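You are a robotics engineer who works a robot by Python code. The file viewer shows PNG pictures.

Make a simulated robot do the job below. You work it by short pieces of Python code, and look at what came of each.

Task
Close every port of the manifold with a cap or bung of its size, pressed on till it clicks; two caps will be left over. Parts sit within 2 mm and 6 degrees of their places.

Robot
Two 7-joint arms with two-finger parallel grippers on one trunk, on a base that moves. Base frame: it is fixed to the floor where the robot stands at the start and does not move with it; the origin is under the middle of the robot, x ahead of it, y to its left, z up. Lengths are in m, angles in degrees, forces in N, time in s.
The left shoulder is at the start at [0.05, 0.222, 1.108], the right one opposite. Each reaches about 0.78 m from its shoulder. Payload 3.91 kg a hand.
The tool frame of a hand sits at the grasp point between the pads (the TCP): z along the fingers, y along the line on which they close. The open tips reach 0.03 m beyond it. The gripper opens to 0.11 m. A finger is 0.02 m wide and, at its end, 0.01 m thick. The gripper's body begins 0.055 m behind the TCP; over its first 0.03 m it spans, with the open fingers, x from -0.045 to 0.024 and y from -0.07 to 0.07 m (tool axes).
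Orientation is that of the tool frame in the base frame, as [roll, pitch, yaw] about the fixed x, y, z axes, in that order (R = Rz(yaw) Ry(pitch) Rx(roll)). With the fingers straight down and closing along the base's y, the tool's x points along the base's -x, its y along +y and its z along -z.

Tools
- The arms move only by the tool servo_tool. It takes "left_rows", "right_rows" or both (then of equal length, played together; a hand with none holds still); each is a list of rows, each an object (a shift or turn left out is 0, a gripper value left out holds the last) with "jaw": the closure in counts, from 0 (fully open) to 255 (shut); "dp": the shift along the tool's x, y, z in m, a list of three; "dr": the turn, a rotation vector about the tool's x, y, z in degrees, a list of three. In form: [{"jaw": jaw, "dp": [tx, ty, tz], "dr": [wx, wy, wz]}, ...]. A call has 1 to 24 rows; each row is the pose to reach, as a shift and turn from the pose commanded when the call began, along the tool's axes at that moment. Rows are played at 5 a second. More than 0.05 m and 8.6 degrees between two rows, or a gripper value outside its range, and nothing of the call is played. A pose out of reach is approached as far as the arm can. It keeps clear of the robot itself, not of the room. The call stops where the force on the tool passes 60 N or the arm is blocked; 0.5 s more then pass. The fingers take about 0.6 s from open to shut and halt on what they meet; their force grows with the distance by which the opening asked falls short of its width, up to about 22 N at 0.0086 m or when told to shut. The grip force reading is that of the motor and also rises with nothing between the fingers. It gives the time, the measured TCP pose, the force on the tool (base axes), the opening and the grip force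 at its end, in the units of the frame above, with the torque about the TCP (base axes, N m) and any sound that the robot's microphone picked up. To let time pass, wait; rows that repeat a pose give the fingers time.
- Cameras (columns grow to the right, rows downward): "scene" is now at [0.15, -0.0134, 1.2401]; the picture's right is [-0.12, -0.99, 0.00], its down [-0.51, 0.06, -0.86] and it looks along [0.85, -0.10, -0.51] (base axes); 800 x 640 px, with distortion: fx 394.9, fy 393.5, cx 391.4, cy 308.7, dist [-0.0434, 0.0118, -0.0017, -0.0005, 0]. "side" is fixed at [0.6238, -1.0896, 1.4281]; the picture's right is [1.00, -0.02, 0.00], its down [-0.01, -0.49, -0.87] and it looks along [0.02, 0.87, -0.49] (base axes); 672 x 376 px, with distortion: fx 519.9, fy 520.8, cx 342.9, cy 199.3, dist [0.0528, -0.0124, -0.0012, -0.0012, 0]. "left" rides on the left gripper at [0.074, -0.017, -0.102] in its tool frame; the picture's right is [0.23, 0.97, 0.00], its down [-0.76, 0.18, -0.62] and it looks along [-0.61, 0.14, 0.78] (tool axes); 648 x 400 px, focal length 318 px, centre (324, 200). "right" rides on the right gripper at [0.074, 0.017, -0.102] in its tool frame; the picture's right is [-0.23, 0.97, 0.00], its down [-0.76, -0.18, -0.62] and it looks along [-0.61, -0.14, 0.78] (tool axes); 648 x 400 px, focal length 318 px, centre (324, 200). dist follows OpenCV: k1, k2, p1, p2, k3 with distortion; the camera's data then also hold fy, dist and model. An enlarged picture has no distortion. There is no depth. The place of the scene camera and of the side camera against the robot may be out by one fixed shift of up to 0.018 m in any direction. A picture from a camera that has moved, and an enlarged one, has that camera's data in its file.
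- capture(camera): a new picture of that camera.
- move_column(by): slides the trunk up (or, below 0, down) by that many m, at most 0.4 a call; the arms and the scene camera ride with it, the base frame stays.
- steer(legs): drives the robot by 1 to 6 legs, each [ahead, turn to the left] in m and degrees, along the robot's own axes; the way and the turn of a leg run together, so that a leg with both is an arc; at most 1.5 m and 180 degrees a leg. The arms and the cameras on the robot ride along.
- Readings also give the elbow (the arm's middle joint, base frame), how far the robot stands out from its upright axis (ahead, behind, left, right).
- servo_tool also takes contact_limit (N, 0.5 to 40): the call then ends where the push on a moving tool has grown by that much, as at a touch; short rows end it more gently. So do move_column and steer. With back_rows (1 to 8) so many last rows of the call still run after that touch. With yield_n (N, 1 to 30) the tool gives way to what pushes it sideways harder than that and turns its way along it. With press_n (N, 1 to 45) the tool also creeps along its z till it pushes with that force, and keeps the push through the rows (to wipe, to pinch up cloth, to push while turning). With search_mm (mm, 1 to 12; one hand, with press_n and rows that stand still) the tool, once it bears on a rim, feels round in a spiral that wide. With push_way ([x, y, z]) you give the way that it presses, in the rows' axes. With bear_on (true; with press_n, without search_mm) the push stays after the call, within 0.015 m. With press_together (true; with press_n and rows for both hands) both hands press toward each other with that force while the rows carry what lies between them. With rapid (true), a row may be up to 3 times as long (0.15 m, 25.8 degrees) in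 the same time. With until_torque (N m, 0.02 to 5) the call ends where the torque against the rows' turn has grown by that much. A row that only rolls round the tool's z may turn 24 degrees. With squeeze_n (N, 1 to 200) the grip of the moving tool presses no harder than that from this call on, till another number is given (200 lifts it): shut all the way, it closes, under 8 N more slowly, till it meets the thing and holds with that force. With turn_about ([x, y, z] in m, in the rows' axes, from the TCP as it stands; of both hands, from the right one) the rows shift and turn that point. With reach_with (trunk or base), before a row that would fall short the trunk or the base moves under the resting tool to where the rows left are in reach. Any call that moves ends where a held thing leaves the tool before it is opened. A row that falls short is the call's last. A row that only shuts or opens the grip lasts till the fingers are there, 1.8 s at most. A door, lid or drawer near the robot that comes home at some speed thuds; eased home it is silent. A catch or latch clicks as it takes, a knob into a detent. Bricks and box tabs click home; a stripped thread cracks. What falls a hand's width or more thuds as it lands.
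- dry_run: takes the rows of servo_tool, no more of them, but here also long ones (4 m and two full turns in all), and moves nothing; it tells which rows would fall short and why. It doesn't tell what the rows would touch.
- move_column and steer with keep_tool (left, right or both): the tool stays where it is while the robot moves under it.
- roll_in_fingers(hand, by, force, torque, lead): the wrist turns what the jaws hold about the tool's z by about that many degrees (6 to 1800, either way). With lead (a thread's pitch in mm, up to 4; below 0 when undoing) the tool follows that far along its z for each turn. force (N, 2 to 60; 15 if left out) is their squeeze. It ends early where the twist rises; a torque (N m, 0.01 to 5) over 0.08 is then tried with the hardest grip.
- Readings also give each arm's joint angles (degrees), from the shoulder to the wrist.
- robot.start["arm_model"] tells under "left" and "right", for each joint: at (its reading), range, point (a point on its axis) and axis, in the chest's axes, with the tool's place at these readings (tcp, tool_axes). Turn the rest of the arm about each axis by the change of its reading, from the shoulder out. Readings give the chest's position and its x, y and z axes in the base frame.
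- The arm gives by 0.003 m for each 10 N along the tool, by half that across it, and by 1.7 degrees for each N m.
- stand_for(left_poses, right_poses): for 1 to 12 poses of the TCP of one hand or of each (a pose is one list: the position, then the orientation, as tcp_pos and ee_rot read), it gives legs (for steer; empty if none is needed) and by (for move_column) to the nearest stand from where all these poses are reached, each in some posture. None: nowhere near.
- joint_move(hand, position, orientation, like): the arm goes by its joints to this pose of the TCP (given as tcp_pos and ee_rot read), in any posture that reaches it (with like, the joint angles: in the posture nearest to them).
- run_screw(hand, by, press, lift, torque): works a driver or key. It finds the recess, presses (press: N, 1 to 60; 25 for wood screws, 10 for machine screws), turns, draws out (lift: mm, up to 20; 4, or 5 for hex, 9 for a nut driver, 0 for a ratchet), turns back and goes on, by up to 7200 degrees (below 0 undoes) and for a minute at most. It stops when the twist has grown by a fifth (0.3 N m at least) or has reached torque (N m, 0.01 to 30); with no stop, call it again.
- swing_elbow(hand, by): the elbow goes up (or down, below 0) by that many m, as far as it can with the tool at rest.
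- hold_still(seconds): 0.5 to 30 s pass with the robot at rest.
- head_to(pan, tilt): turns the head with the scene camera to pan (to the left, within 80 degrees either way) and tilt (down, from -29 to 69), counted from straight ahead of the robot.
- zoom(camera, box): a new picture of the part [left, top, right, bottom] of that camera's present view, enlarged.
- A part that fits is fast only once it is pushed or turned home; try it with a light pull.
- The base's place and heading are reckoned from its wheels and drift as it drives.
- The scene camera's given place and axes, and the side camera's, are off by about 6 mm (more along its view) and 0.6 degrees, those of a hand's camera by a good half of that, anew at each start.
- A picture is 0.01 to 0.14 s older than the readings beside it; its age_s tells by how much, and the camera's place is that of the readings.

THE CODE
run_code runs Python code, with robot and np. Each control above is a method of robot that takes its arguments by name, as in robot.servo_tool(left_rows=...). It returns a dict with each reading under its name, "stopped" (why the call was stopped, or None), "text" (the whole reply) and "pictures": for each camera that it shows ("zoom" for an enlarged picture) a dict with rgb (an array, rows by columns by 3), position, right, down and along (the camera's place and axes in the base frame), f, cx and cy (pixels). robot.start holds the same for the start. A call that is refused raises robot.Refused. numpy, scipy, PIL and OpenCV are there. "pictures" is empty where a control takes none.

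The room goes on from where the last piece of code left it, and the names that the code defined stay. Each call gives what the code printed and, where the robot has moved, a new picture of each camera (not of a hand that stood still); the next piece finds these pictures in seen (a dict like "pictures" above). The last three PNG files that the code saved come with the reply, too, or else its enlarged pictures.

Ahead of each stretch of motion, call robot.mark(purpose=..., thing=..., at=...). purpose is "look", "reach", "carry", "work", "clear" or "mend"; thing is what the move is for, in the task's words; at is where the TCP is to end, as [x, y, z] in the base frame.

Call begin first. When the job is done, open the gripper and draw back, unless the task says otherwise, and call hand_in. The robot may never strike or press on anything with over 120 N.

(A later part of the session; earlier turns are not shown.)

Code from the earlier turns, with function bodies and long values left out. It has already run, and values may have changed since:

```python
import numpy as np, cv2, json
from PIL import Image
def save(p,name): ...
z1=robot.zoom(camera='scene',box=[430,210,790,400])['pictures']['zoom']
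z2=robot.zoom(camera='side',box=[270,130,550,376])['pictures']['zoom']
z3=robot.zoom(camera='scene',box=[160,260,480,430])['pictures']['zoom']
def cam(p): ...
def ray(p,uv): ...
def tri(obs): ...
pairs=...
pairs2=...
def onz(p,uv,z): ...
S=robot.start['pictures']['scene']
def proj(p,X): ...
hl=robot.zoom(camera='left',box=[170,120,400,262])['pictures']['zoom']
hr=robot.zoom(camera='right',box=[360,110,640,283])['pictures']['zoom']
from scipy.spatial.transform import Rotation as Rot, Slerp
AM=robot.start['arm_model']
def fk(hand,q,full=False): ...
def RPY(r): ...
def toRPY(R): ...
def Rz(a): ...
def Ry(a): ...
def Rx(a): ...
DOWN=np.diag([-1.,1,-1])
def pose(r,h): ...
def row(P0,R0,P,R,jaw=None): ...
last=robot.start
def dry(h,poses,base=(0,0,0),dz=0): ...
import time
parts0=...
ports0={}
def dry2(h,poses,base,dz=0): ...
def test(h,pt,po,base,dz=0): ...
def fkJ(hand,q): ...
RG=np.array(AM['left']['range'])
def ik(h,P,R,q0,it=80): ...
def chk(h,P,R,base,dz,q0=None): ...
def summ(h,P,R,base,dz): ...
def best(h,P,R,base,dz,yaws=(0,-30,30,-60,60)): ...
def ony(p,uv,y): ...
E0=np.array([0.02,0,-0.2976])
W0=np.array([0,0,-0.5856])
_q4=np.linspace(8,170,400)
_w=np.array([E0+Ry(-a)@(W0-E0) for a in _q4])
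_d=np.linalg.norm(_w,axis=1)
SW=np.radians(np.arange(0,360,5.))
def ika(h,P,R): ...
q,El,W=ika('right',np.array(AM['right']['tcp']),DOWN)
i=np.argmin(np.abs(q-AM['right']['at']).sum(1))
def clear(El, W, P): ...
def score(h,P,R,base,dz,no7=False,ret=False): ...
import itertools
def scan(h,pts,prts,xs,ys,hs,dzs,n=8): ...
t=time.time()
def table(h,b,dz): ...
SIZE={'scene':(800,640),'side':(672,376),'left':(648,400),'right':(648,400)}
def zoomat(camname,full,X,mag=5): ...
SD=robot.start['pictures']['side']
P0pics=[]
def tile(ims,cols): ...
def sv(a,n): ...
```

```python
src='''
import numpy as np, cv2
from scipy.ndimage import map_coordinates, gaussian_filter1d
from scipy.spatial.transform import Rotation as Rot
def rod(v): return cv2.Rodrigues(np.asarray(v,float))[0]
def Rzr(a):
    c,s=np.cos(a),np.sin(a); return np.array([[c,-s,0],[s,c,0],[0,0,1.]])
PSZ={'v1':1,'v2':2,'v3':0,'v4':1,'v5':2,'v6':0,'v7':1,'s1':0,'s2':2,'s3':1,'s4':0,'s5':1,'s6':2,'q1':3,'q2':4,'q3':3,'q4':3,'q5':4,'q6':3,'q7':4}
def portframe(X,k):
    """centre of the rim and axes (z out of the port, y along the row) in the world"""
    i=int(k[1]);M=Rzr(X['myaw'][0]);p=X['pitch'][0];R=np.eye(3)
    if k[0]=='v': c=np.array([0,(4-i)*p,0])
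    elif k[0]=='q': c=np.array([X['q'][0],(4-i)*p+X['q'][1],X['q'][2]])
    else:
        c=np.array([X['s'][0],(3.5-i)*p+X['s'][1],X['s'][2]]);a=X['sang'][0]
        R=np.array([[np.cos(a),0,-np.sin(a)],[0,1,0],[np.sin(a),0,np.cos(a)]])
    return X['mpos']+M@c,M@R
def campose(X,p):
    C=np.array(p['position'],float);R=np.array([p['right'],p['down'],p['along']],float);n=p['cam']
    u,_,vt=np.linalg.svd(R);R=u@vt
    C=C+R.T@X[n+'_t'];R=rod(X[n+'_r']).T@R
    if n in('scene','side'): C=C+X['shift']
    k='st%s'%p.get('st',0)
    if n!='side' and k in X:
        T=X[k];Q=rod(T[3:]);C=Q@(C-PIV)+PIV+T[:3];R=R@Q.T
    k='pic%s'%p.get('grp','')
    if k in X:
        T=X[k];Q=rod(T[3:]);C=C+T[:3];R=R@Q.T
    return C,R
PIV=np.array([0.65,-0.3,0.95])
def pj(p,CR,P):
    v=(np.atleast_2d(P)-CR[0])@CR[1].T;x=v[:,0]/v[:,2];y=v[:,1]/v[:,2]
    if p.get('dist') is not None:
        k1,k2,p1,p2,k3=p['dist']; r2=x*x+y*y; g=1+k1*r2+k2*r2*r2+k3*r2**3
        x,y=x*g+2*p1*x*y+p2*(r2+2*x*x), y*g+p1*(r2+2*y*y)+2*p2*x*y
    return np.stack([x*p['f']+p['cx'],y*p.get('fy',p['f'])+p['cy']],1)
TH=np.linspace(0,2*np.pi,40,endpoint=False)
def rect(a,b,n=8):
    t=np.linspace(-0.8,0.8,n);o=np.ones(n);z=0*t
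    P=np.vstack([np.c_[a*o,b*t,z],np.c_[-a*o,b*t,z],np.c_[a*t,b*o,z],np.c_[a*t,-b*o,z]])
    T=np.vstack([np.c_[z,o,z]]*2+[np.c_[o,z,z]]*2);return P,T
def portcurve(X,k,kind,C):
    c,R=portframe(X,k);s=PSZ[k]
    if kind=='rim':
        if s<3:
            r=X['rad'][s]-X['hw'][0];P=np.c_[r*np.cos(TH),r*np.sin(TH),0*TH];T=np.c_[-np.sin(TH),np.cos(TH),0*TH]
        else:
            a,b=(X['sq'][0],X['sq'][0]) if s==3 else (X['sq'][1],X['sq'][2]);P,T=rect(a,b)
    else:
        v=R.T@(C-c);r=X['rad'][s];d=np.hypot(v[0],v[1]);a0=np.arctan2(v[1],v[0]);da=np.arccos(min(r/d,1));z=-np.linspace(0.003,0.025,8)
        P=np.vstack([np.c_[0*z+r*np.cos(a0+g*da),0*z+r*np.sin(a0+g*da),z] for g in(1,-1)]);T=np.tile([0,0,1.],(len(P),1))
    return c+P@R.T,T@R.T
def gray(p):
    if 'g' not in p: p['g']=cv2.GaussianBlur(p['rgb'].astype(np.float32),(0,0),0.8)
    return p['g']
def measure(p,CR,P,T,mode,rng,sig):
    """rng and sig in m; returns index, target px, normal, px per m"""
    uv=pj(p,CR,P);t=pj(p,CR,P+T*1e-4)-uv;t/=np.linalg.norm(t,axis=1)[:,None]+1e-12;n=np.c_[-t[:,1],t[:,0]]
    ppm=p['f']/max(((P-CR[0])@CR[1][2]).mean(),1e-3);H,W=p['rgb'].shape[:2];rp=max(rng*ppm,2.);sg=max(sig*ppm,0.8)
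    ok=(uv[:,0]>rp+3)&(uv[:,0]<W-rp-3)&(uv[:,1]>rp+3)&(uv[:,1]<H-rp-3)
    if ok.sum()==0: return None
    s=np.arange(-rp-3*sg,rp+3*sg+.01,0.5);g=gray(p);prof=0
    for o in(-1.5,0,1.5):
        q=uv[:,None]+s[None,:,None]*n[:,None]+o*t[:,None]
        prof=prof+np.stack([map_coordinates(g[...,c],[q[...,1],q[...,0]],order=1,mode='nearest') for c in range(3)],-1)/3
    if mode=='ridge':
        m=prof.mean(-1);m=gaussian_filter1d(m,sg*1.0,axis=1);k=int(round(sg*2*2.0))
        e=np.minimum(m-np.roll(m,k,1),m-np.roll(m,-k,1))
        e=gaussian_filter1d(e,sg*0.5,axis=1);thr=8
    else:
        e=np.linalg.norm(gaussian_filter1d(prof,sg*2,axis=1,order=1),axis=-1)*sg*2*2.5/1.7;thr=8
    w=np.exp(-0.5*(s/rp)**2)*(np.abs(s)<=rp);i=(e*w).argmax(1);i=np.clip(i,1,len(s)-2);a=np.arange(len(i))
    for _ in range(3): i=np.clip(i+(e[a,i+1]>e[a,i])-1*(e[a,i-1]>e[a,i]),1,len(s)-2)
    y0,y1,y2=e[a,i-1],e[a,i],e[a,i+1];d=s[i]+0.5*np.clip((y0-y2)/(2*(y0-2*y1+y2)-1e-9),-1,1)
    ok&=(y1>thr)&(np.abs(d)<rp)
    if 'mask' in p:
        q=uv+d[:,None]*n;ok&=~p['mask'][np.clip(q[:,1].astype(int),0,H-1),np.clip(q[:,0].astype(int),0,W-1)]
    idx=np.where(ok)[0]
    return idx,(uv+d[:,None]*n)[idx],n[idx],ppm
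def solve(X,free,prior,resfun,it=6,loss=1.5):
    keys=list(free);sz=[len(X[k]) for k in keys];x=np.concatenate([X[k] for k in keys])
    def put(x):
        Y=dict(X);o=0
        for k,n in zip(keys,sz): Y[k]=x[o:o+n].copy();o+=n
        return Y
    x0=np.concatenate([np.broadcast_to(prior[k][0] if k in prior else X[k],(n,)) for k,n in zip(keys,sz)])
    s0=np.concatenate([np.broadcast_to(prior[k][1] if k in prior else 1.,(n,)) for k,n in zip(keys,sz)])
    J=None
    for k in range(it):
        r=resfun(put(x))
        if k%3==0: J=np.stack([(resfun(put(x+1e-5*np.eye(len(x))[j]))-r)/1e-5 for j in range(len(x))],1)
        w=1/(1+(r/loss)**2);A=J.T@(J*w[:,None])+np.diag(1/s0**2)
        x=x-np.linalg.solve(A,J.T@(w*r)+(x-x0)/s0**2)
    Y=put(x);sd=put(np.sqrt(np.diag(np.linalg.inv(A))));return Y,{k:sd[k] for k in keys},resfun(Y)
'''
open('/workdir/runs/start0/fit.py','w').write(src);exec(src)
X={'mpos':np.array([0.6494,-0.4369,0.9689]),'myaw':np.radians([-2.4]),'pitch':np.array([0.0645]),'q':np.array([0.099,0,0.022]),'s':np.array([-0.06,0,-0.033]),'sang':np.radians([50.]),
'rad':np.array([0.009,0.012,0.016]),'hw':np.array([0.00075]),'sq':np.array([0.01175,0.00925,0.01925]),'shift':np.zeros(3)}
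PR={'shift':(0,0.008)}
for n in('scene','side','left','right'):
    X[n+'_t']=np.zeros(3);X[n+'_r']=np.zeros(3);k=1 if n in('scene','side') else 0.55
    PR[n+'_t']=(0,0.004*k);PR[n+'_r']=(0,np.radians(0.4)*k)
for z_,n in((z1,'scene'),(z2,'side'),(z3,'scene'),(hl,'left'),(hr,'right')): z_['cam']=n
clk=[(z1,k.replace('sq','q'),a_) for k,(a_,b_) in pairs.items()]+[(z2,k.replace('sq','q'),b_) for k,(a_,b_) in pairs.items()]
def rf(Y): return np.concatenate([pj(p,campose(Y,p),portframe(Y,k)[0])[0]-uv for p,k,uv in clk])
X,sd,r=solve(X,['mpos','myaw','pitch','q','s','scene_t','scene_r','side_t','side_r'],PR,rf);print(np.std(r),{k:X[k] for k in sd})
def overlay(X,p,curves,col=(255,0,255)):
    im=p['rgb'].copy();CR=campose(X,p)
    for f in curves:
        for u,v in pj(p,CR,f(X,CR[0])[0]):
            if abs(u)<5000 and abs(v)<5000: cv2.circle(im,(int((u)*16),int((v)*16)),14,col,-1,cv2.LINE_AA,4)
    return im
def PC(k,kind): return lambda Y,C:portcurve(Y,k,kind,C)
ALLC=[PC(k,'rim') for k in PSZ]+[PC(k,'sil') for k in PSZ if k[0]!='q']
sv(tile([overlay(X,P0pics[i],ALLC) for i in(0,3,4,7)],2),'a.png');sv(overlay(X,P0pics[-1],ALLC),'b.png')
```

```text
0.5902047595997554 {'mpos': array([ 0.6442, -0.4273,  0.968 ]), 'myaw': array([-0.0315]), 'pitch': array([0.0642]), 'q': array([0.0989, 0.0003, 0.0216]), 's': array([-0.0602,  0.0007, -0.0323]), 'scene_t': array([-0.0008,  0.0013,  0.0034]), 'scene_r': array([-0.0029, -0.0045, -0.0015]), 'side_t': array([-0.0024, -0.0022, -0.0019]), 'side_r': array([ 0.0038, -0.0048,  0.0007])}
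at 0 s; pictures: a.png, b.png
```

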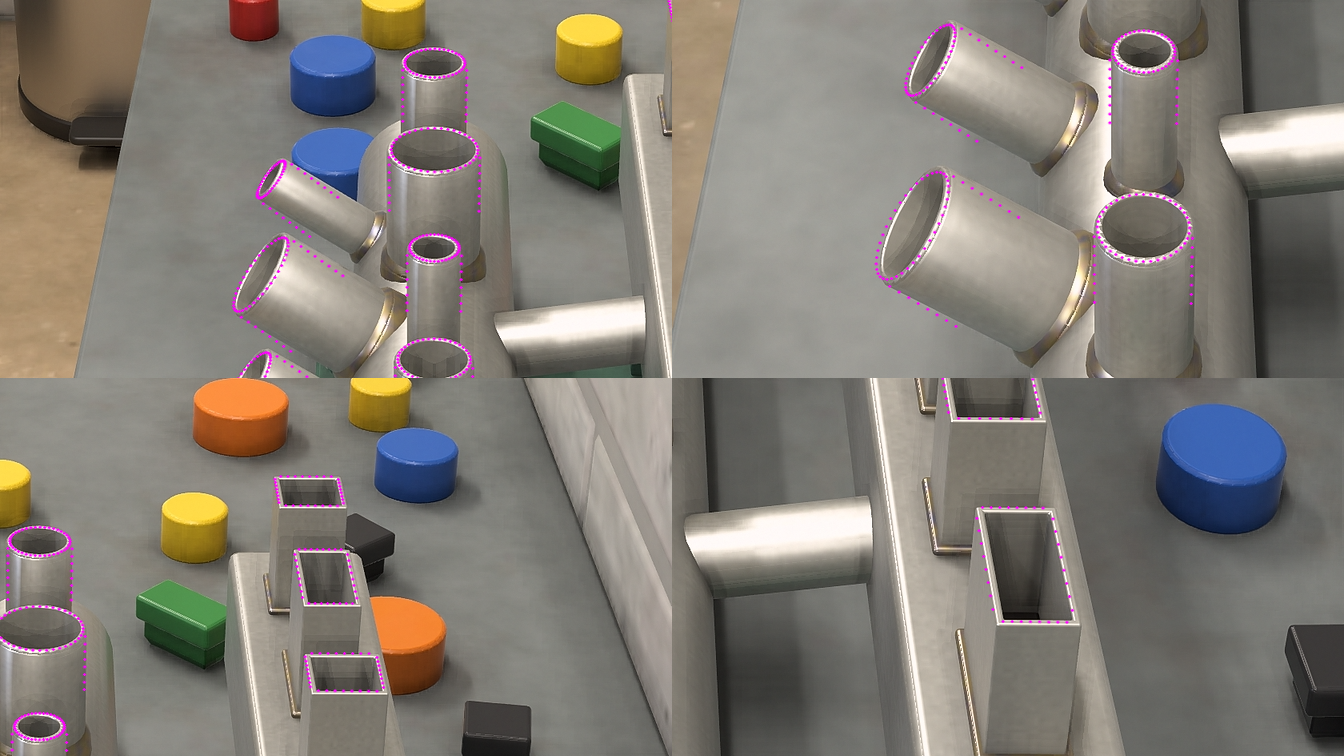

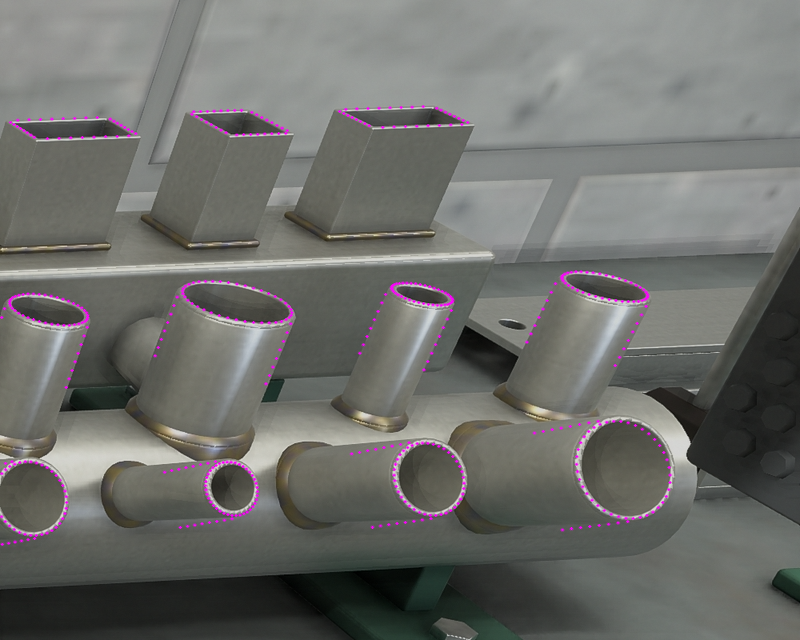

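```python
src2='''
from scipy.spatial import ConvexHull
KIND={'r':0,'y':1,'b':2,'k':3,'g':4,'o':5}
_a=np.linspace(0,2*np.pi,64,endpoint=False);_e=np.radians([0,22,45,68,90])
def shape(X,s):
    """list of convex point sets; origin at the middle of the top, z up"""
    if s in(0,1,2,5):
        r=X['crad'][min(s,3)];h=X['ch'][0];b=0.0015
        P=[np.c_[(r-b+b*np.cos(e))*np.cos(_a),(r-b+b*np.cos(e))*np.sin(_a),0*_a-b+b*np.sin(e)] for e in _e]
        P.append(np.c_[r*np.cos(_a),r*np.sin(_a),0*_a-h+0.0005]);P.append(np.c_[(r-0.0005)*np.cos(_a),(r-0.0005)*np.sin(_a),0*_a-h])
        return [np.vstack(P)]
    d=X['kdim'] if s==3 else X['gdim'];hh,H=X['bh']
    def box(a,c,z0,z1,b):
        o=[]
        for sx in(1,-1):
            for sy in(1,-1):
                for z,sz in((z0,1),(z1,-1)):
                    o.append(np.array([sx*(a-b),sy*(c-b),z-sz*b])+b*_U*np.array([sx,sy,sz]))
        return np.vstack(o)
    return [box(d[0],d[1],0,-hh,0.0015),box(d[2],d[3],-hh+0.002,-H,0.0015)]
_U=np.array([[1,0,0],[0,1,0],[0,0,1],[1,1,0],[1,0,1],[0,1,1],[1,1,1]],float);_U/=np.linalg.norm(_U,axis=1)[:,None]
def height(X,s): return X['bh'][1] if s in(3,4) else X['ch'][0]
def partframe(X,k):
    v=X['p_'+k];return np.array([v[0],v[1],X['tz'][0]+height(X,KIND[k[0]])]),Rzr(v[2])
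def hullobs(X,p,framefn,s,rng,sig=0.0003,step=0.002,keep=None):
    CR=campose(X,p);c,R=framefn(X);S=shape(X,s);U=[pj(p,CR,c+A@R.T) for A in S]
    if ((c-CR[0])@CR[1][2])<0.03: return None
    ppm=p['f']/((c-CR[0])@CR[1][2]);off=np.cumsum([0]+[len(A) for A in S]);I=[];Jx=[];Wt=[]
    Hs=[ConvexHull(u).vertices for u in U]
    for m,(u,hv) in enumerate(zip(U,Hs)):
        nx=np.roll(hv,-1);L=np.linalg.norm(u[nx]-u[hv],axis=1);cs=np.r_[0,np.cumsum(L)]
        t=np.arange(0,cs[-1],step*ppm);e=np.searchsorted(cs,t,side='right')-1;w=(t-cs[e])/L[e]
        pts=u[hv[e]]*(1-w[:,None])+u[nx[e]]*w[:,None];ok=np.ones(len(t),bool)
        for m2 in range(len(U)):
            if m2!=m:
                poly=U[m2][Hs[m2]].astype(np.float32);ok&=np.array([cv2.pointPolygonTest(poly,(float(a),float(b)),True)<-0.001*ppm for a,b in pts])
        I+=list(off[m]+hv[e][ok]);Jx+=list(off[m]+nx[e][ok]);Wt+=list(w[ok])
    I=np.array(I);Jx=np.array(Jx);Wt=np.array(Wt)[:,None]
    A=np.vstack(S);Lp=A[I]*(1-Wt)+A[Jx]*Wt;T=(A[Jx]-A[I])@R.T;T/=np.linalg.norm(T,axis=1)[:,None]
    if keep is not None:
        kk=keep(Lp,c+Lp@R.T,CR[0]);I,Jx,Wt,Lp,T=I[kk],Jx[kk],Wt[kk],Lp[kk],T[kk]
        if len(I)==0: return None
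    q=dict(p);q['g']=colourimg(p,s)
    m=measure(q,CR,c+Lp@R.T,T,'edge',rng,sig)
    if m is None or len(m[0])<6: return None
    idx,tg,n,ppm=m;I,Jx,Wt=I[idx],Jx[idx],Wt[idx]
    def f(Y,cache):
        if s not in cache: cache[s]=np.vstack(shape(Y,s))
        A=cache[s];c,R=framefn(Y);return c+(A[I]*(1-Wt)+A[Jx]*Wt)@R.T
    return dict(p=p,f=f,tg=tg,n=n,ppm=ppm,s=max(0.5,0.00025*ppm))
def colourimg(p,s):
    key='col%d'%s
    if key not in p:
        a=p['rgb'].astype(np.float32);r,g,b=a[...,0],a[...,1],a[...,2];v=a.max(-1)+25
        if s==0: m=(r-np.maximum(g,b))/v
        elif s==1: m=(np.minimum(r,g*1.1)-b)/v-0.15
        elif s==2: m=(b-r)/v
        elif s==4: m=(g-r)/v*1.3
        elif s==5: m=(r-b)/v-0.15
        else: m=(110-np.clip(a.mean(-1),0,255))/140
        m=np.clip(m,-0.2 if s==3 else 0,0.5)*250;m=cv2.GaussianBlur(m,(0,0),0.8)
        p[key]=np.broadcast_to(m[...,None],m.shape+(3,))
    return p[key]
def portobs(X,p,k,kind,rng):
    CR=campose(X,p);c,R=portframe(X,k)
    if (c-CR[0])@CR[1][2]<0.04: return None
    if kind=='rim' and (CR[0]-c)@R[:,2]<0.2*np.linalg.norm(CR[0]-c): return None
    P,T=portcurve(X,k,kind,CR[0]);m=measure(p,CR,P,T,'ridge' if kind=='rim' else 'edge',rng,0.0004 if kind=='rim' else 0.00025)
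    if m is None or len(m[0])<6: return None
    idx,tg,n,ppm=m
    return dict(p=p,f=lambda Y,cache:portcurve(Y,k,kind,CR[0])[0][idx],tg=tg,n=n,ppm=ppm,s=max(0.5,0.00025*ppm),k=k,kind=kind)
def resid(obs):
    def rf(Y):
        cache={};o=[]
        for b in obs:
            i=id(b['p'])
            if i not in cache: cache[i]=campose(Y,b['p'])
            o.append(((pj(b['p'],cache[i],b['f'](Y,cache))-b['tg'])*b['n']).sum(1)/b['s'])
        return np.concatenate(o)
    return rf
def showobs(X,p,obs):
    im=p['rgb'].copy();CR=campose(X,p)
    for b in obs:
        if b['p'] is p:
            for u,v in b['tg']: cv2.circle(im,(int(u*16),int(v*16)),14,(0,255,255),-1,cv2.LINE_AA,4)
            for u,v in pj(p,CR,b['f'](X,{})): cv2.circle(im,(int(u*16),int(v*16)),12,(255,0,255),-1,cv2.LINE_AA,4)
    return im
'''
open('/workdir/runs/start0/fit2.py','w').write(src2);exec(src2)
X['sang']=np.radians([55.])
fr=['mpos','myaw','pitch','q','s','sang','rad','hw','sq','scene_t','scene_r','side_t','side_r']
vis0={8:['v1','q1','q2'],9:['v4','v5','q5','s3','s4','s5'],10:['v5','v6','v7','q5','q6','q7','s4','s5','s6']}
def obs0(X,rng):
    o=[]
    for i,p in enumerate(P0pics):
        for k in vis0.get(i,PSZ):
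            o.append(portobs(X,p,k,'rim',rng))
            if k[0]!='q': o.append(portobs(X,p,k,'sil',rng))
    return [b for b in o if b]
for rng in(0.0015,0.001):
    ob=obs0(X,rng);X,sd,r=solve(X,fr,PR,resid(ob));print(len(r),np.median(np.abs(r)))
for k in fr: print(k,X[k]*1000,sd[k]*1000)
print(np.degrees(X['sang']),np.degrees(X['myaw']))
sv(tile([showobs(X,P0pics[i],ob) for i in(0,3,4,7)],2),'a.png')
```

```text
2293 0.23551088185814006
2280 0.2306305381295648
mpos [ 644.3934 -425.663   960.1158] [3.1388 3.0255 3.3642]
myaw [-35.3194] [3.4559]
pitch [64.1534] [0.3052]
q [100.3742   0.0408  20.1838] [0.4795 0.0835 0.1397]
s [-60.3641  -0.0122 -30.85  ] [0.2889 0.0514 0.1589]
sang [939.4573] [1.5954]
rad [ 9.0066 12.4964 16.7748] [0.0457 0.0613 0.0815]
hw [1.2653] [0.0165]
sq [11.5517  9.026  19.0843] [0.0595 0.052  0.1009]
scene_t [-0.8874 -0.5195  1.5749] [3.8534 3.1771 3.359 ]
scene_r [-15.3154 -10.0929   0.5019] [1.098  2.9731 1.783 ]
side_t [-1.7088  0.0412 -0.7965] [3.5704 2.9965 3.8077]
side_r [-0.1059 -4.0607 11.0293] [0.3251 3.0487 1.9112]
[53.8269] [-2.0237]
at 0 s; pictures: a.png
```

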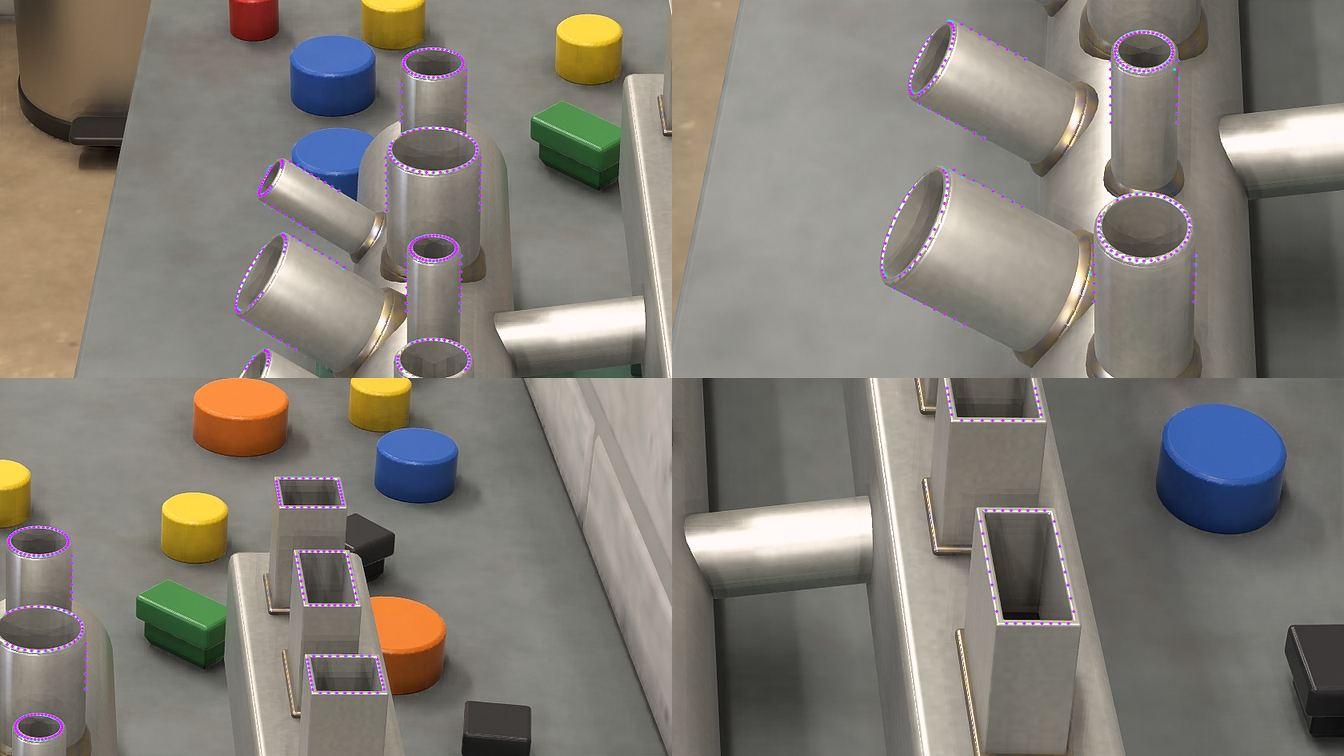

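```python
def rayX(X,p,uv):
    C,R=campose(X,p);q=dict(p);q['position']=C;q['right'],q['down'],q['along']=R;return ray(q,uv)
def onzX(X,p,uv,z):
    o,d=rayX(X,p,uv);return o+d*(z-o[2])/d[2]
def triX(X,obs):
    A=np.zeros((3,3));b=np.zeros(3)
    for p,uv in obs:
        o,d=rayX(X,p,uv);M=np.eye(3)-np.outer(d,d);A+=M;b+=M@o
    return np.linalg.solve(A,b)
tops={k:triX(X,[(z3,a_),(z2,b_)]) for k,(a_,b_) in pairs2.items()}
print({k:v for k,v in tops.items()})
zt=np.median([v[2] for k,v in tops.items() if k[0] in 'ryb'])
for k,uv in {'k3':(389,156),'g3':(422,184),'r4':(419,233),'b4':(436,276),'k4':(474,341)}.items(): tops[k]=onzX(X,z2,uv,zt+(0.003 if k[0] in 'kg' else 0))
for k,uv in {'b3':(676,353),'o2':(629,201),'k2':(530,208)}.items(): tops[k]=onzX(X,z3,uv,zt+(0.003 if k[0] in 'kg' else 0))
X['tz']=np.array([zt-0.022]);X['ch']=np.array([0.022]);X['crad']=np.array([0.0125,0.016,0.0203,0.0243]);X['bh']=np.array([0.012,0.025]);X['kdim']=np.array([0.0135,0.0135,0.0105,0.0105]);X['gdim']=np.array([0.011,0.021,0.008,0.018])
yaw0={'k1':35,'k2':40,'k3':-5,'k4':5,'g1':100,'g2':45,'g3':-12}
for k,v in tops.items(): X['p_'+k]=np.array([v[0],v[1],np.radians(yaw0.get(k,0))])
PARTS=sorted(tops)
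Pp=[]
for c_ in [(0.6,0.18),(0.61,0.05),(0.62,-0.09),(0.8,0.17),(0.81,0.04),(0.78,-0.13)]: Pp.append(zoomat('scene',S,(*c_,0.85),5))
for c_ in [(0.6,0.12),(0.8,0.14),(0.62,0.0),(0.8,-0.05),(0.83,-0.24),(0.84,-0.41),(0.85,-0.53)]: Pp.append(zoomat('side',SD,(*c_,0.85),5))
def PF(k): return lambda Y:partframe(Y,k)
def ovparts(X,p,ks):
    im=p['rgb'].copy();CR=campose(X,p)
    for k in ks:
        c,R=partframe(X,k)
        for A in shape(X,KIND[k[0]]):
            u=pj(p,CR,c+A@R.T)
            if np.abs(u).max()<5000: cv2.polylines(im,[(u[ConvexHull(u).vertices]*16).astype(np.int32)],True,(255,0,255),1,cv2.LINE_AA,4)
    return im
sv(tile([ovparts(X,Pp[i],PARTS) for i in(0,3,5,2)],2),'a.png');sv(tile([ovparts(X,Pp[i],PARTS) for i in(6,10,11,12)]+[ovparts(X,hl,PARTS),ovparts(X,hr,PARTS)],2),'b.png')
```

```text
{'g1': array([0.5879, 0.2194, 0.8575]), 'r1': array([0.5953, 0.1568, 0.8565]), 'y1': array([0.614 , 0.0977, 0.8583]), 'r2': array([0.5745, 0.029 , 0.8571]), 'y2': array([0.6398, 0.0217, 0.859 ]), 'b1': array([ 0.612 , -0.0373,  0.8601]), 'r3': array([0.7242, 0.2184, 0.8551]), 'y3': array([0.7843, 0.2007, 0.8557]), 'k1': array([0.8514, 0.1831, 0.8592]), 'y4': array([0.8385, 0.1195, 0.8567]), 'o1': array([0.7652, 0.1022, 0.858 ]), 'b2': array([0.8452, 0.0457, 0.857 ]), 'y5': array([ 0.7318, -0.015 ,  0.8574]), 'g2': array([ 0.7182, -0.1095,  0.8605])}
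at 0 s; pictures: a.png, b.png
```

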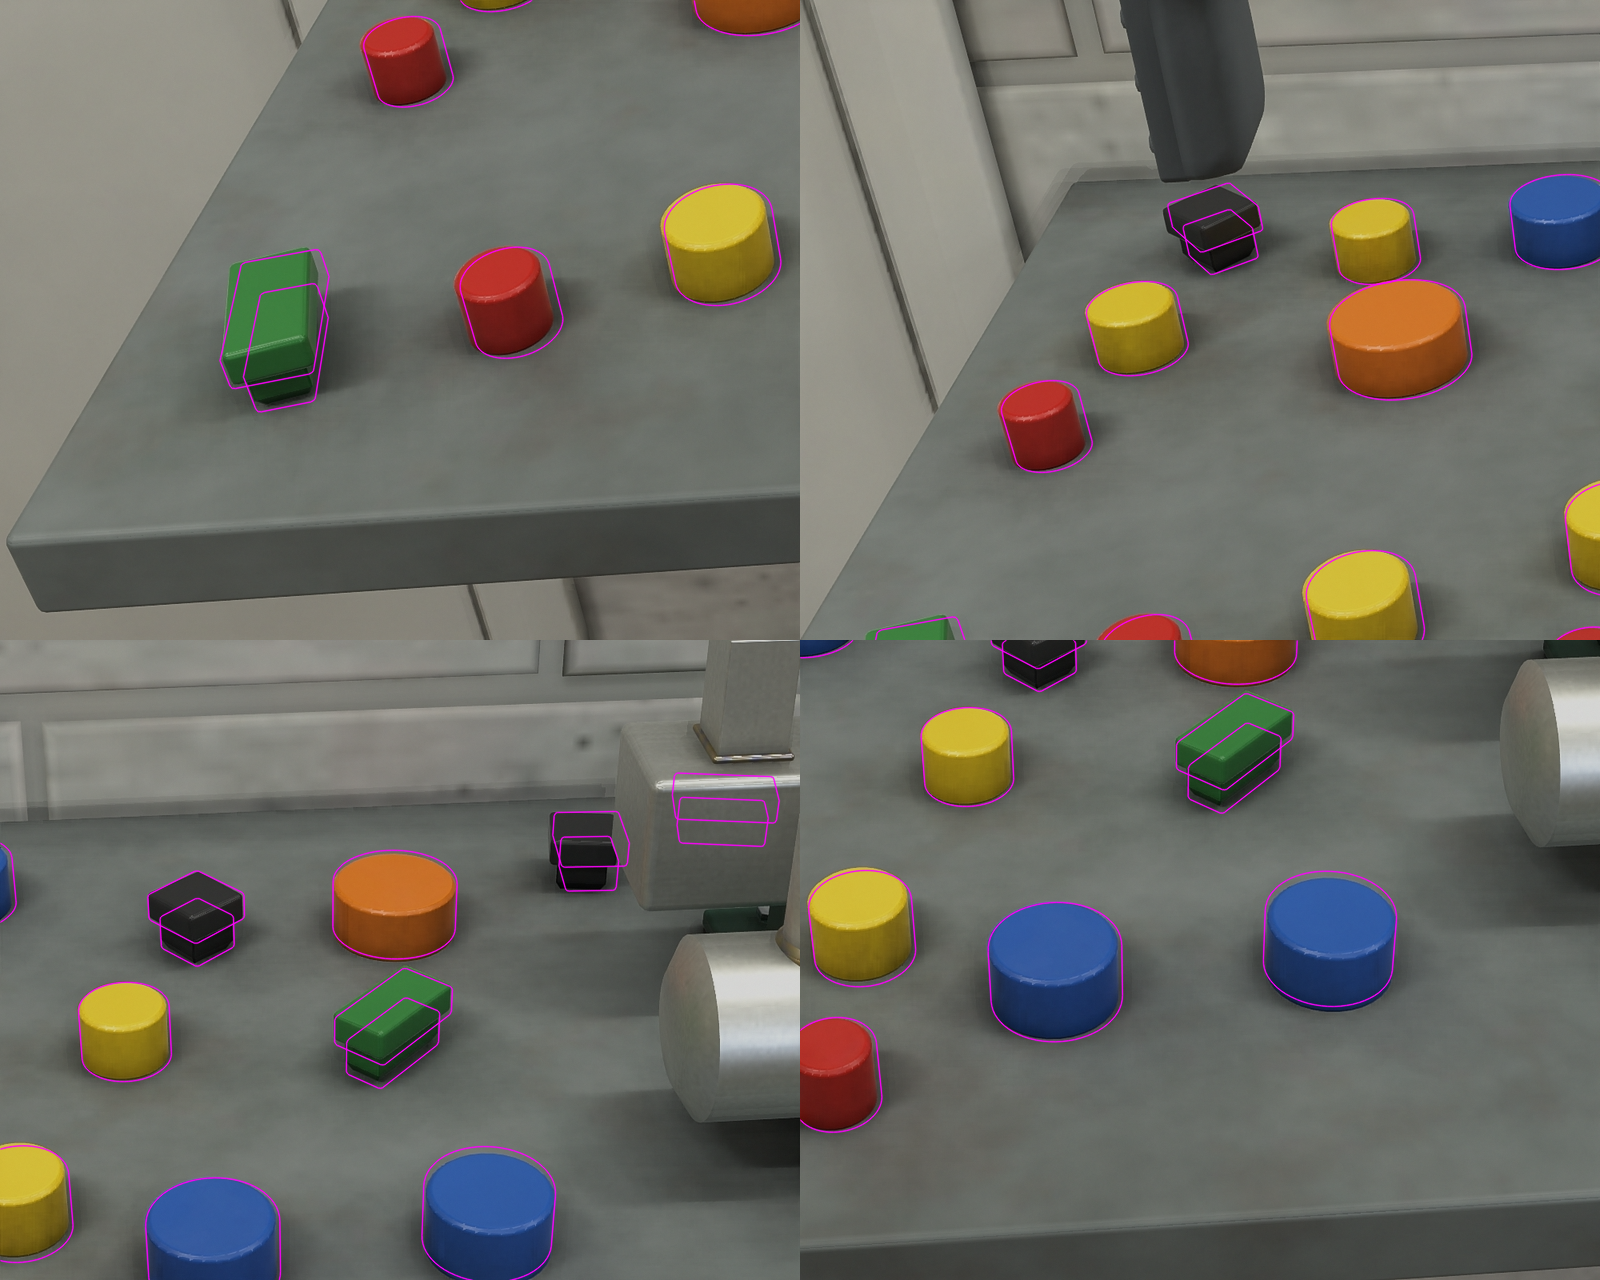

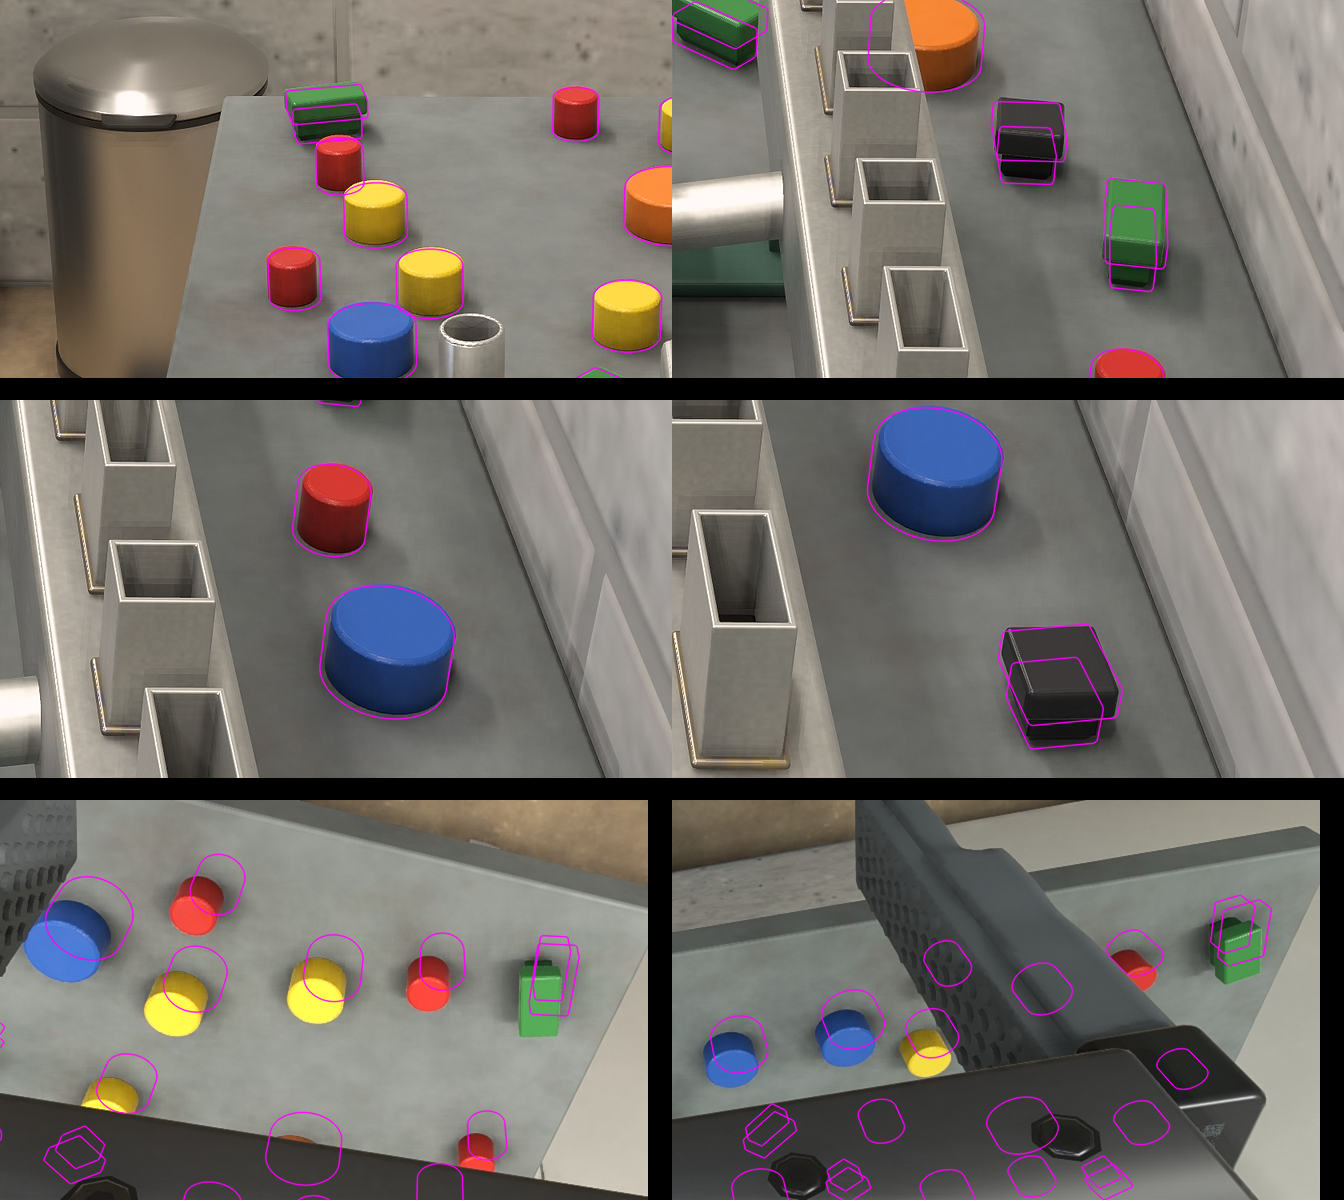

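```python
def clickobs(p,f,uv,s=1.5):
    return dict(p=p,f=lambda Y,c:np.vstack([f(Y),f(Y)]),tg=np.array([uv,uv],float),n=np.eye(2),ppm=1,s=s)
hc=[(hl,'g1',(540,207)),(hl,'b1',(64,149)),(hl,'y2',(174,210)),(hl,'r2',(194,113)),(hl,'y1',(316,197)),(hl,'r1',(428,191)),(hr,'g1',(571,152)),(hr,'b1',(173,246)),(hr,'y2',(254,260)),(hr,'b3',(58,267))]
def pobs(X,pics,ks,rng,skip=()):
    o=[]
    for i,p in enumerate(pics):
        for k in ks:
            if (i,k) in skip: continue
            b=hullobs(X,p,PF(k),KIND[k[0]],rng)
            if b: b['k']=k;o.append(b)
    return o
for k in PARTS: PR['p_'+k]=(X['p_'+k].copy(),np.array([0.05,0.05,0.5 if k[0] in 'kg' else 1e-4]))
hid=[(i,k) for i in range(6) for k in('g3','r4','b4','k4')]+[(i,k) for i in range(6,13) for k in('k2','o2','b3')]
frP=['p_'+k for k in PARTS]+['tz','ch','crad','bh','kdim','gdim']
for k in('ch','crad','bh','kdim','gdim'): PR[k]=(X[k].copy(),0.003)
t=time.time()
for rng in(0.004,0.002):
    ob=obs0(X,0.001)+pobs(X,Pp,PARTS,rng,hid);X,sd,r=solve(X,fr+frP,PR,resid(ob),it=3);print(len(r),np.median(np.abs(r)),time.time()-t)
frC=['shift','left_t','left_r','right_t','right_r']
obc=[clickobs(p,(lambda k:lambda Y:partframe(Y,k)[0])(k),uv) for p,k,uv in hc]
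X,sd,r=solve(X,fr+frP+frC,PR,resid(ob+obc),it=6,loss=30);print(r[-20:])
ob=obs0(X,0.001)+pobs(X,Pp,PARTS,0.0015,hid)+pobs(X,[hl],['g1','b1','y2','r2','y1','r1'],0.002)+pobs(X,[hr],['g1','b1','y2','b3'],0.002)
X,sd,r=solve(X,fr+frP+frC,PR,resid(ob),it=6);print(len(r),np.median(np.abs(r)),time.time()-t)
for k in fr+frP+frC: print(k,np.round(X[k]*1000,1),np.round(sd[k]*1000,1))
OB0=ob
sv(tile([showobs(X,p,ob) for p in(Pp[10],Pp[12],hl,hr)],2),'a.png')
```

```text
6833 0.30612145352975206 9.193249464035034
6865 0.2773795053057152 16.165592432022095
[ 0.0733 -1.1658 -0.303  -0.6409 -0.379   0.5779  0.207  -0.1862 -0.0796  0.8182  0.3489  0.4698 -0.7743  1.1301  0.7805 -0.7997  1.0119 -0.2416 -0.4405
 -0.1848]
7190 0.2742909269590639 42.47946834564209
mpos [ 651.  -432.8  972.6] [2.5 2.4 2.2]
myaw [-31.9] [2.1]
pitch [63.9] [0.3]
q [99.7  0.  20.8] [0.4 0.  0.1]
s [-59.9  -0.  -31.2] [0.3 0.  0.1]
sang [947.2] [1.3]
rad [ 9.  12.5 16.7] [0.  0.1 0.1]
hw [1.3] [0.]
sq [11.5  9.  19. ] [0.1 0.  0.1]
scene_t [ 3.1 -0.6  2.6] [3.3 2.9 2.9]
scene_r [ -7.9 -13.6  -0.9] [0.2 1.8 1.1]
side_t [-1.  -3.2  0.2] [3.1 2.8 3.6]
side_r [-0.1 -3.4  2.7] [0.1 1.9 1. ]
p_b1 [617.5 -45.6  -0. ] [2.2 1.7 0.1]
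p_b2 [851.1  38.6   0. ] [3.  2.  0.1]
p_b3 [ 619.7 -131.6    0. ] [2.3 1.8 0.1]
p_b4 [ 850.7 -443.9   -0. ] [3.1 2.6 0.1]
p_g1 [ 592.7  210.2 1836.4] [2.2 2.  3.1]
p_g2 [ 726.  -117.5  772.5] [2.6 1.8 3.3]
p_g3 [ 870.6 -279.1 -249.5] [3.1 2.2 3.9]
p_k1 [856.  175.5 826. ] [3.  2.2 6. ]
p_k2 [807.9 -53.5 630. ] [2.8 1.9 7.4]
p_k3 [ 842.9 -213.6 -199.4] [3.  2.1 4.8]
p_k4 [ 862.6 -540.6    7.9] [3.2 2.8 7.6]
p_o1 [770.7  94.6   0. ] [2.7 2.  0.1]
p_o2 [ 812.2 -131.4    0. ] [2.8 1.9 0.1]
p_r1 [600.4 148.9   0. ] [2.2 1.9 0.1]
p_r2 [579.3  20.3   0. ] [2.1 1.7 0.1]
p_r3 [729.  210.5  -0. ] [2.6 2.1 0.1]
p_r4 [ 848.6 -371.4    0. ] [3.  2.4 0.1]
p_y1 [619.2  89.5  -0. ] [2.3 1.8 0.1]
p_y2 [646.5  13.4   0. ] [2.3 1.8 0.1]
p_y3 [789.6 192.4   0. ] [2.8 2.1 0.1]
p_y4 [844.1 112.2  -0. ] [2.9 2.1 0.1]
p_y5 [737.4 -23.1   0. ] [2.6 1.8 0.1]
tz [848.7] [2.5]
ch [22.1] [0.1]
crad [11.9 15.3 19.6 23.8] [0.1 0.1 0.1 0.1]
bh [11.5 24.9] [0.1 0.1]
kdim [13.2 13.2 11.4  9.6] [0.1 0.1 0.1 0.1]
gdim [10.7 20.7  6.  16.4] [0.1 0.1 0.1 0.1]
shift [ 4.6 -6.6  7.8] [3.3 3.6 3.1]
left_t [-0.3 -0.3  1.2] [1.7 1.8 1.6]
left_r [ 3.6 -1.5  2. ] [2.7 2.  1.8]
right_t [ 0.7 -0.7 -1.3] [1.7 1.8 1.6]
right_r [-0.9  0.   1.9] [2.7 2.1 1.8]
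at 0 s; pictures: a.png
```

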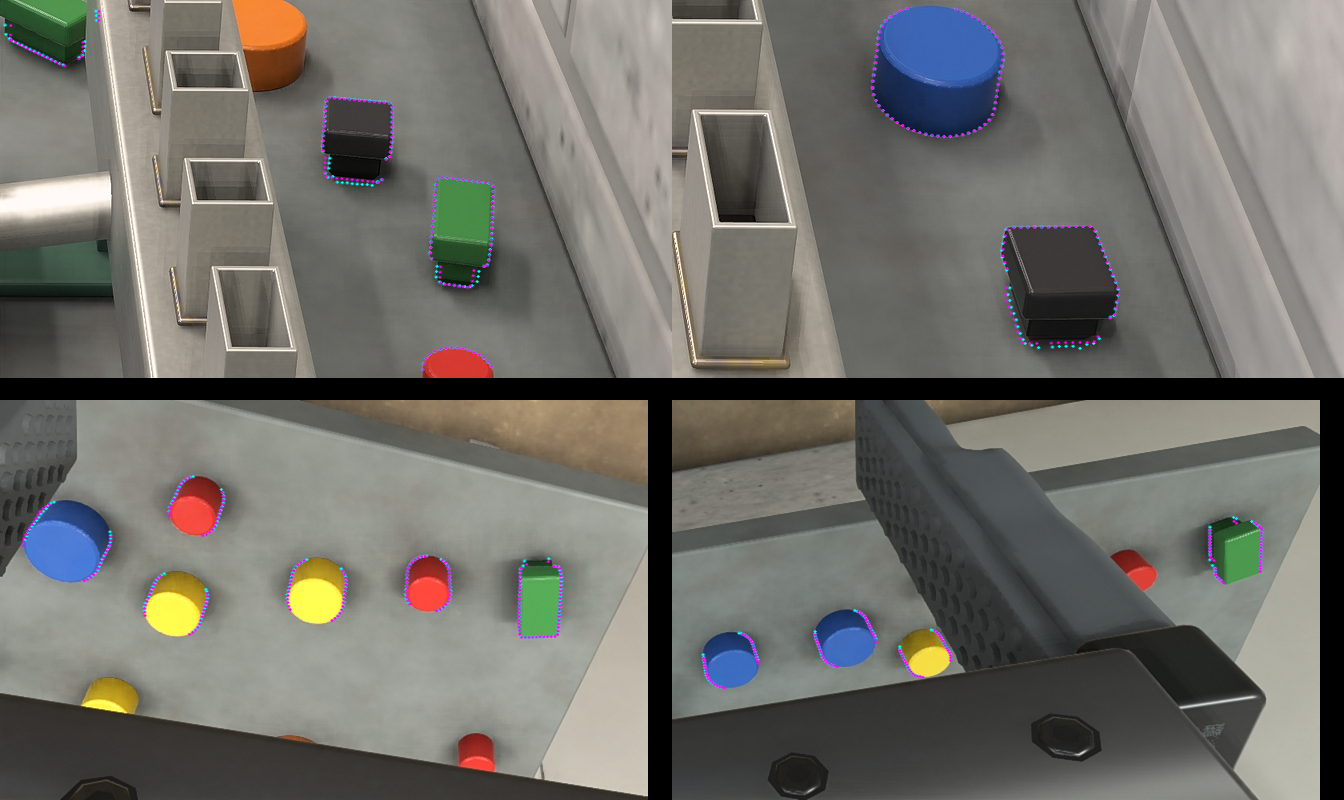

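```python
im=ovparts(X,hl,PARTS)[40:260,0:600];im2=ovparts(X,hr,PARTS)[90:310,0:600]
sv(cv2.resize(np.vstack([im,im2]),None,fx=2,fy=2,interpolation=cv2.INTER_CUBIC),'a.png')
print({k:v for k,v in hl.items() if k in('f','cx','cy','fy')})
```

```text
{'f': 897.3, 'cx': 433.9, 'cy': 225.4}
at 0 s; pictures: a.png
```

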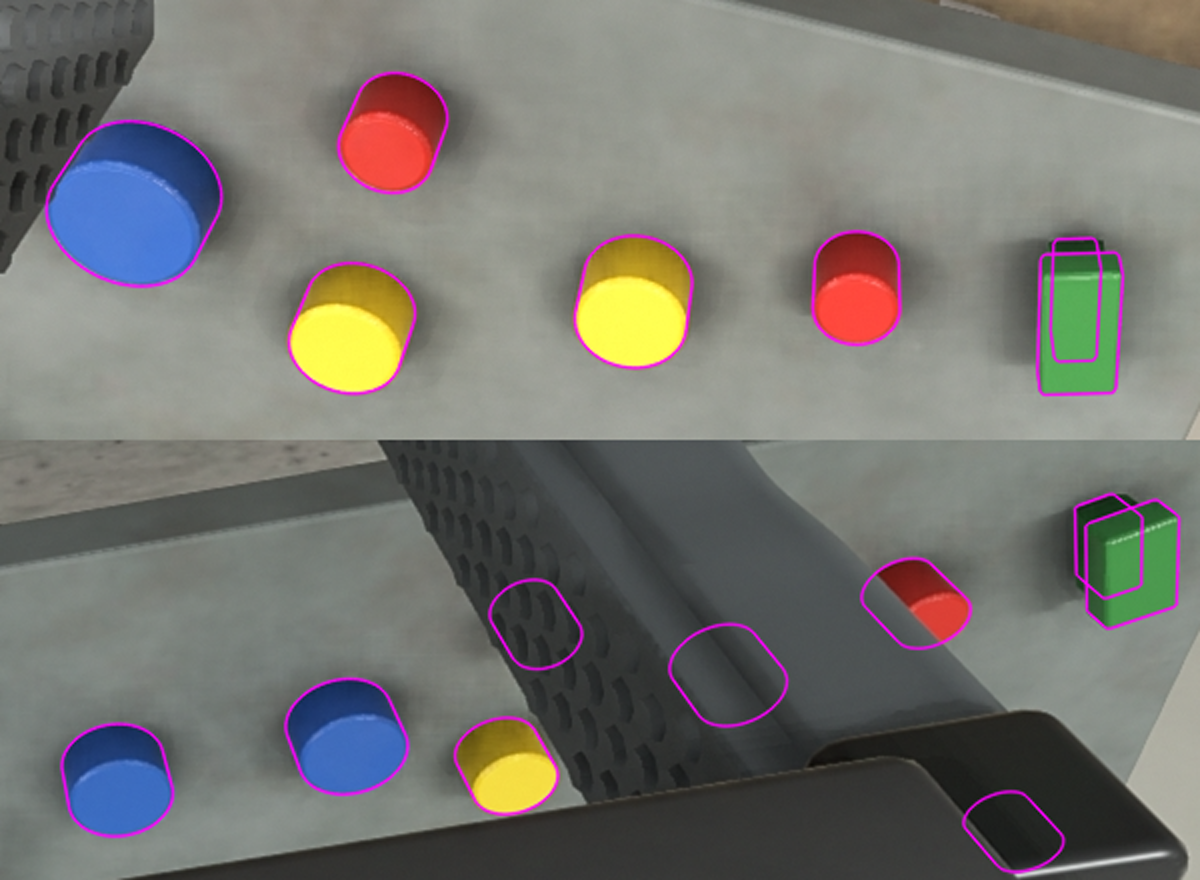

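```python
X['kdim'][2:]=0.0102;X['gdim'][2:]=[0.0075,0.0175]
ob=obs0(X,0.001)+pobs(X,Pp,PARTS,0.0015,hid)+pobs(X,[hl],['g1','b1','y2','r2','y1','r1'],0.002)+pobs(X,[hr],['g1','b1','y2','b3'],0.002)
frP2=[k for k in frP if k not in('kdim','gdim')]
X,sd,r=solve(X,fr+frP2+frC,PR,resid(ob),it=3);OB0=ob
print({k:np.round(X[k]*1000,1) for k in['mpos','tz','myaw','sang','shift','right_t','right_r']})
parts0={k:tuple(X['p_'+k][:2]) for k in PARTS if k[0]!='o'}
ports0={k:(portframe(X,k)[0],portframe(X,k)[1]@DOWN) for k in PSZ}
PARK=(np.array([0.27,0.36,1.02]),Rz(0)@DOWN)
print(robot.dry_run(left_rows=[row(*pose(last,'left'),*PARK)])['text'])
def dry2(h,poses,base,dz=0):
    o='left';P0,R0=pose(last,h);Rb=Rz(base[2]);tb=np.array([base[0],base[1],dz]);Po,Ro=pose(last,o)
    rows=[row(P0,R0,P0,R0)]+[row(P0,R0,Rb.T@(np.array(P)-tb),Rb.T@R) for P,R in poses]
    return robot.dry_run(**{h+'_rows':rows,o+'_rows':[row(Po,Ro,*PARK)]*len(rows)})['text']
def test(pt,po,base,dz=0,y1=0,y2=0):
    x,y=parts0[pt];P,R=ports0[po];R=R@Rz(-y2);z=R[:,2];D=Rz(y1)@DOWN
    ps=[((x,y,0.97),D),((x,y,0.882),D),((x,y,0.97),D),(P-z*0.08,R),(P-z*0.01,R)]
    return dry2('right',ps,base,dz)
for base,dz in [((0,0,25),0),((0.04,0.01,22),0),((0.04,0.01,22),0.06)]:
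    table('right',base,dz)
    for pt,po in [('r1','s1'),('b1','s2'),('y1','s3'),('r2','s4'),('y2','s5'),('b3','s6')]:
        print('    ',pt,po,test(pt,po,base,dz,20,0)[:200])
```

```text
{'mpos': array([ 651.6, -432.8,  973. ]), 'tz': array([849.1]), 'myaw': array([-32.5]), 'sang': array([947.3]), 'shift': array([ 4.9, -6.6,  8.6]), 'right_t': array([-0. , -0.7, -0.8]), 'right_r': array([-2.2,  2. ,  2. ])}
every row is in reach
right (0, 0, 25) 0
    b1:30 b2:-99 b3:30 b4:-99 g1:-99 g2:-99 g3:-99 k1:-99 k2:-99 k3:-99 k4:-99 r1:28 r2:32 r3:-99 r4:-99 y1:30 y2:31 y3:-99 y4:-99 y5:-99
    q1:-99 q2:-99 q3:-99 q4:-99 q5:-99 q6:-99 q7:-99 s1:11 s2:16 s3:24 s4:35 s5:41 s6:41 v1:29 v2:30 v3:29 v4:19 v5:-99 v6:-99 v7:-99
     r1 s1 every row is in reach
     b1 s2 every row is in reach
     y1 s3 every row is in reach
     r2 s4 every row is in reach
     y2 s5 right hand would fall short: row 5, 6 (row 5: joint 7 at its end (1 is at the shoulder); short by 0.052 m and 6.0 degrees; another posture of the arm reaches the last pose; with reach_with the robot l
     b3 s6 right hand would fall short: row 5, 6 (row 5: joint 7 at its end (1 is at the shoulder); short by 0.16 m and 19.0 degrees; another posture of the arm reaches the last pose; with reach_with the robot l
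right (0.04, 0.01, 22) 0
    b1:30 b2:-99 b3:29 b4:-99 g1:17 g2:22 g3:-99 k1:-99 k2:-99 k3:-99 k4:-99 r1:27 r2:32 r3:-99 r4:-99 y1:30 y2:28 y3:-99 y4:-99 y5:-99
    q1:-99 q2:-99 q3:-99 q4:-99 q5:-99 q6:-99 q7:-99 s1:5 s2:11 s3:20 s4:31 s5:39 s6:39 v1:23 v2:29 v3:32 v4:30 v5:-99 v6:-99 v7:-99
     r1 s1 every row is in reach
     b1 s2 every row is in reach
     y1 s3 every row is in reach
     r2 s4 every row is in reach
     y2 s5 right hand would fall short: row 5, 6 (row 5: joint 7 at its end (1 is at the shoulder); short by 0.066 m and 7.0 degrees; another posture of the arm reaches the last pose; with reach_with the robot l
     b3 s6 right hand would fall short: row 5, 6 (row 5: joint 7 at its end (1 is at the shoulder); short by 0.161 m and 19.0 degrees; another posture of the arm reaches the last pose; with reach_with the robot 
right (0.04, 0.01, 22) 0.06
    b1:35 b2:-99 b3:35 b4:-99 g1:13 g2:31 g3:-99 k1:-99 k2:-99 k3:-99 k4:-99 r1:32 r2:36 r3:-99 r4:-99 y1:35 y2:35 y3:-99 y4:-99 y5:-99
    q1:-99 q2:-99 q3:-99 q4:-99 q5:-99 q6:-99 q7:-99 s1:7 s2:13 s3:22 s4:33 s5:44 s6:44 v1:25 v2:30 v3:35 v4:35 v5:24 v6:-99 v7:-99
     r1 s1 every row is in reach
     b1 s2 every row is in reach
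     y1 s3 every row is in reach
     r2 s4 every row is in reach
     y2 s5 right hand would fall short: row 5, 6 (row 5: joint 7 at its end (1 is at the shoulder); short by 0.046 m and 5.0 degrees; another posture of the arm reaches the last pose; with reach_with the robot l
     b3 s6 right hand would fall short: row 5, 6 (row 5: joint 7 at its end (1 is at the shoulder); short by 0.148 m and 18.0 degrees; another posture of the arm reaches the last pose; with reach_with the robot
at 0 s; pictures: scene, side
```

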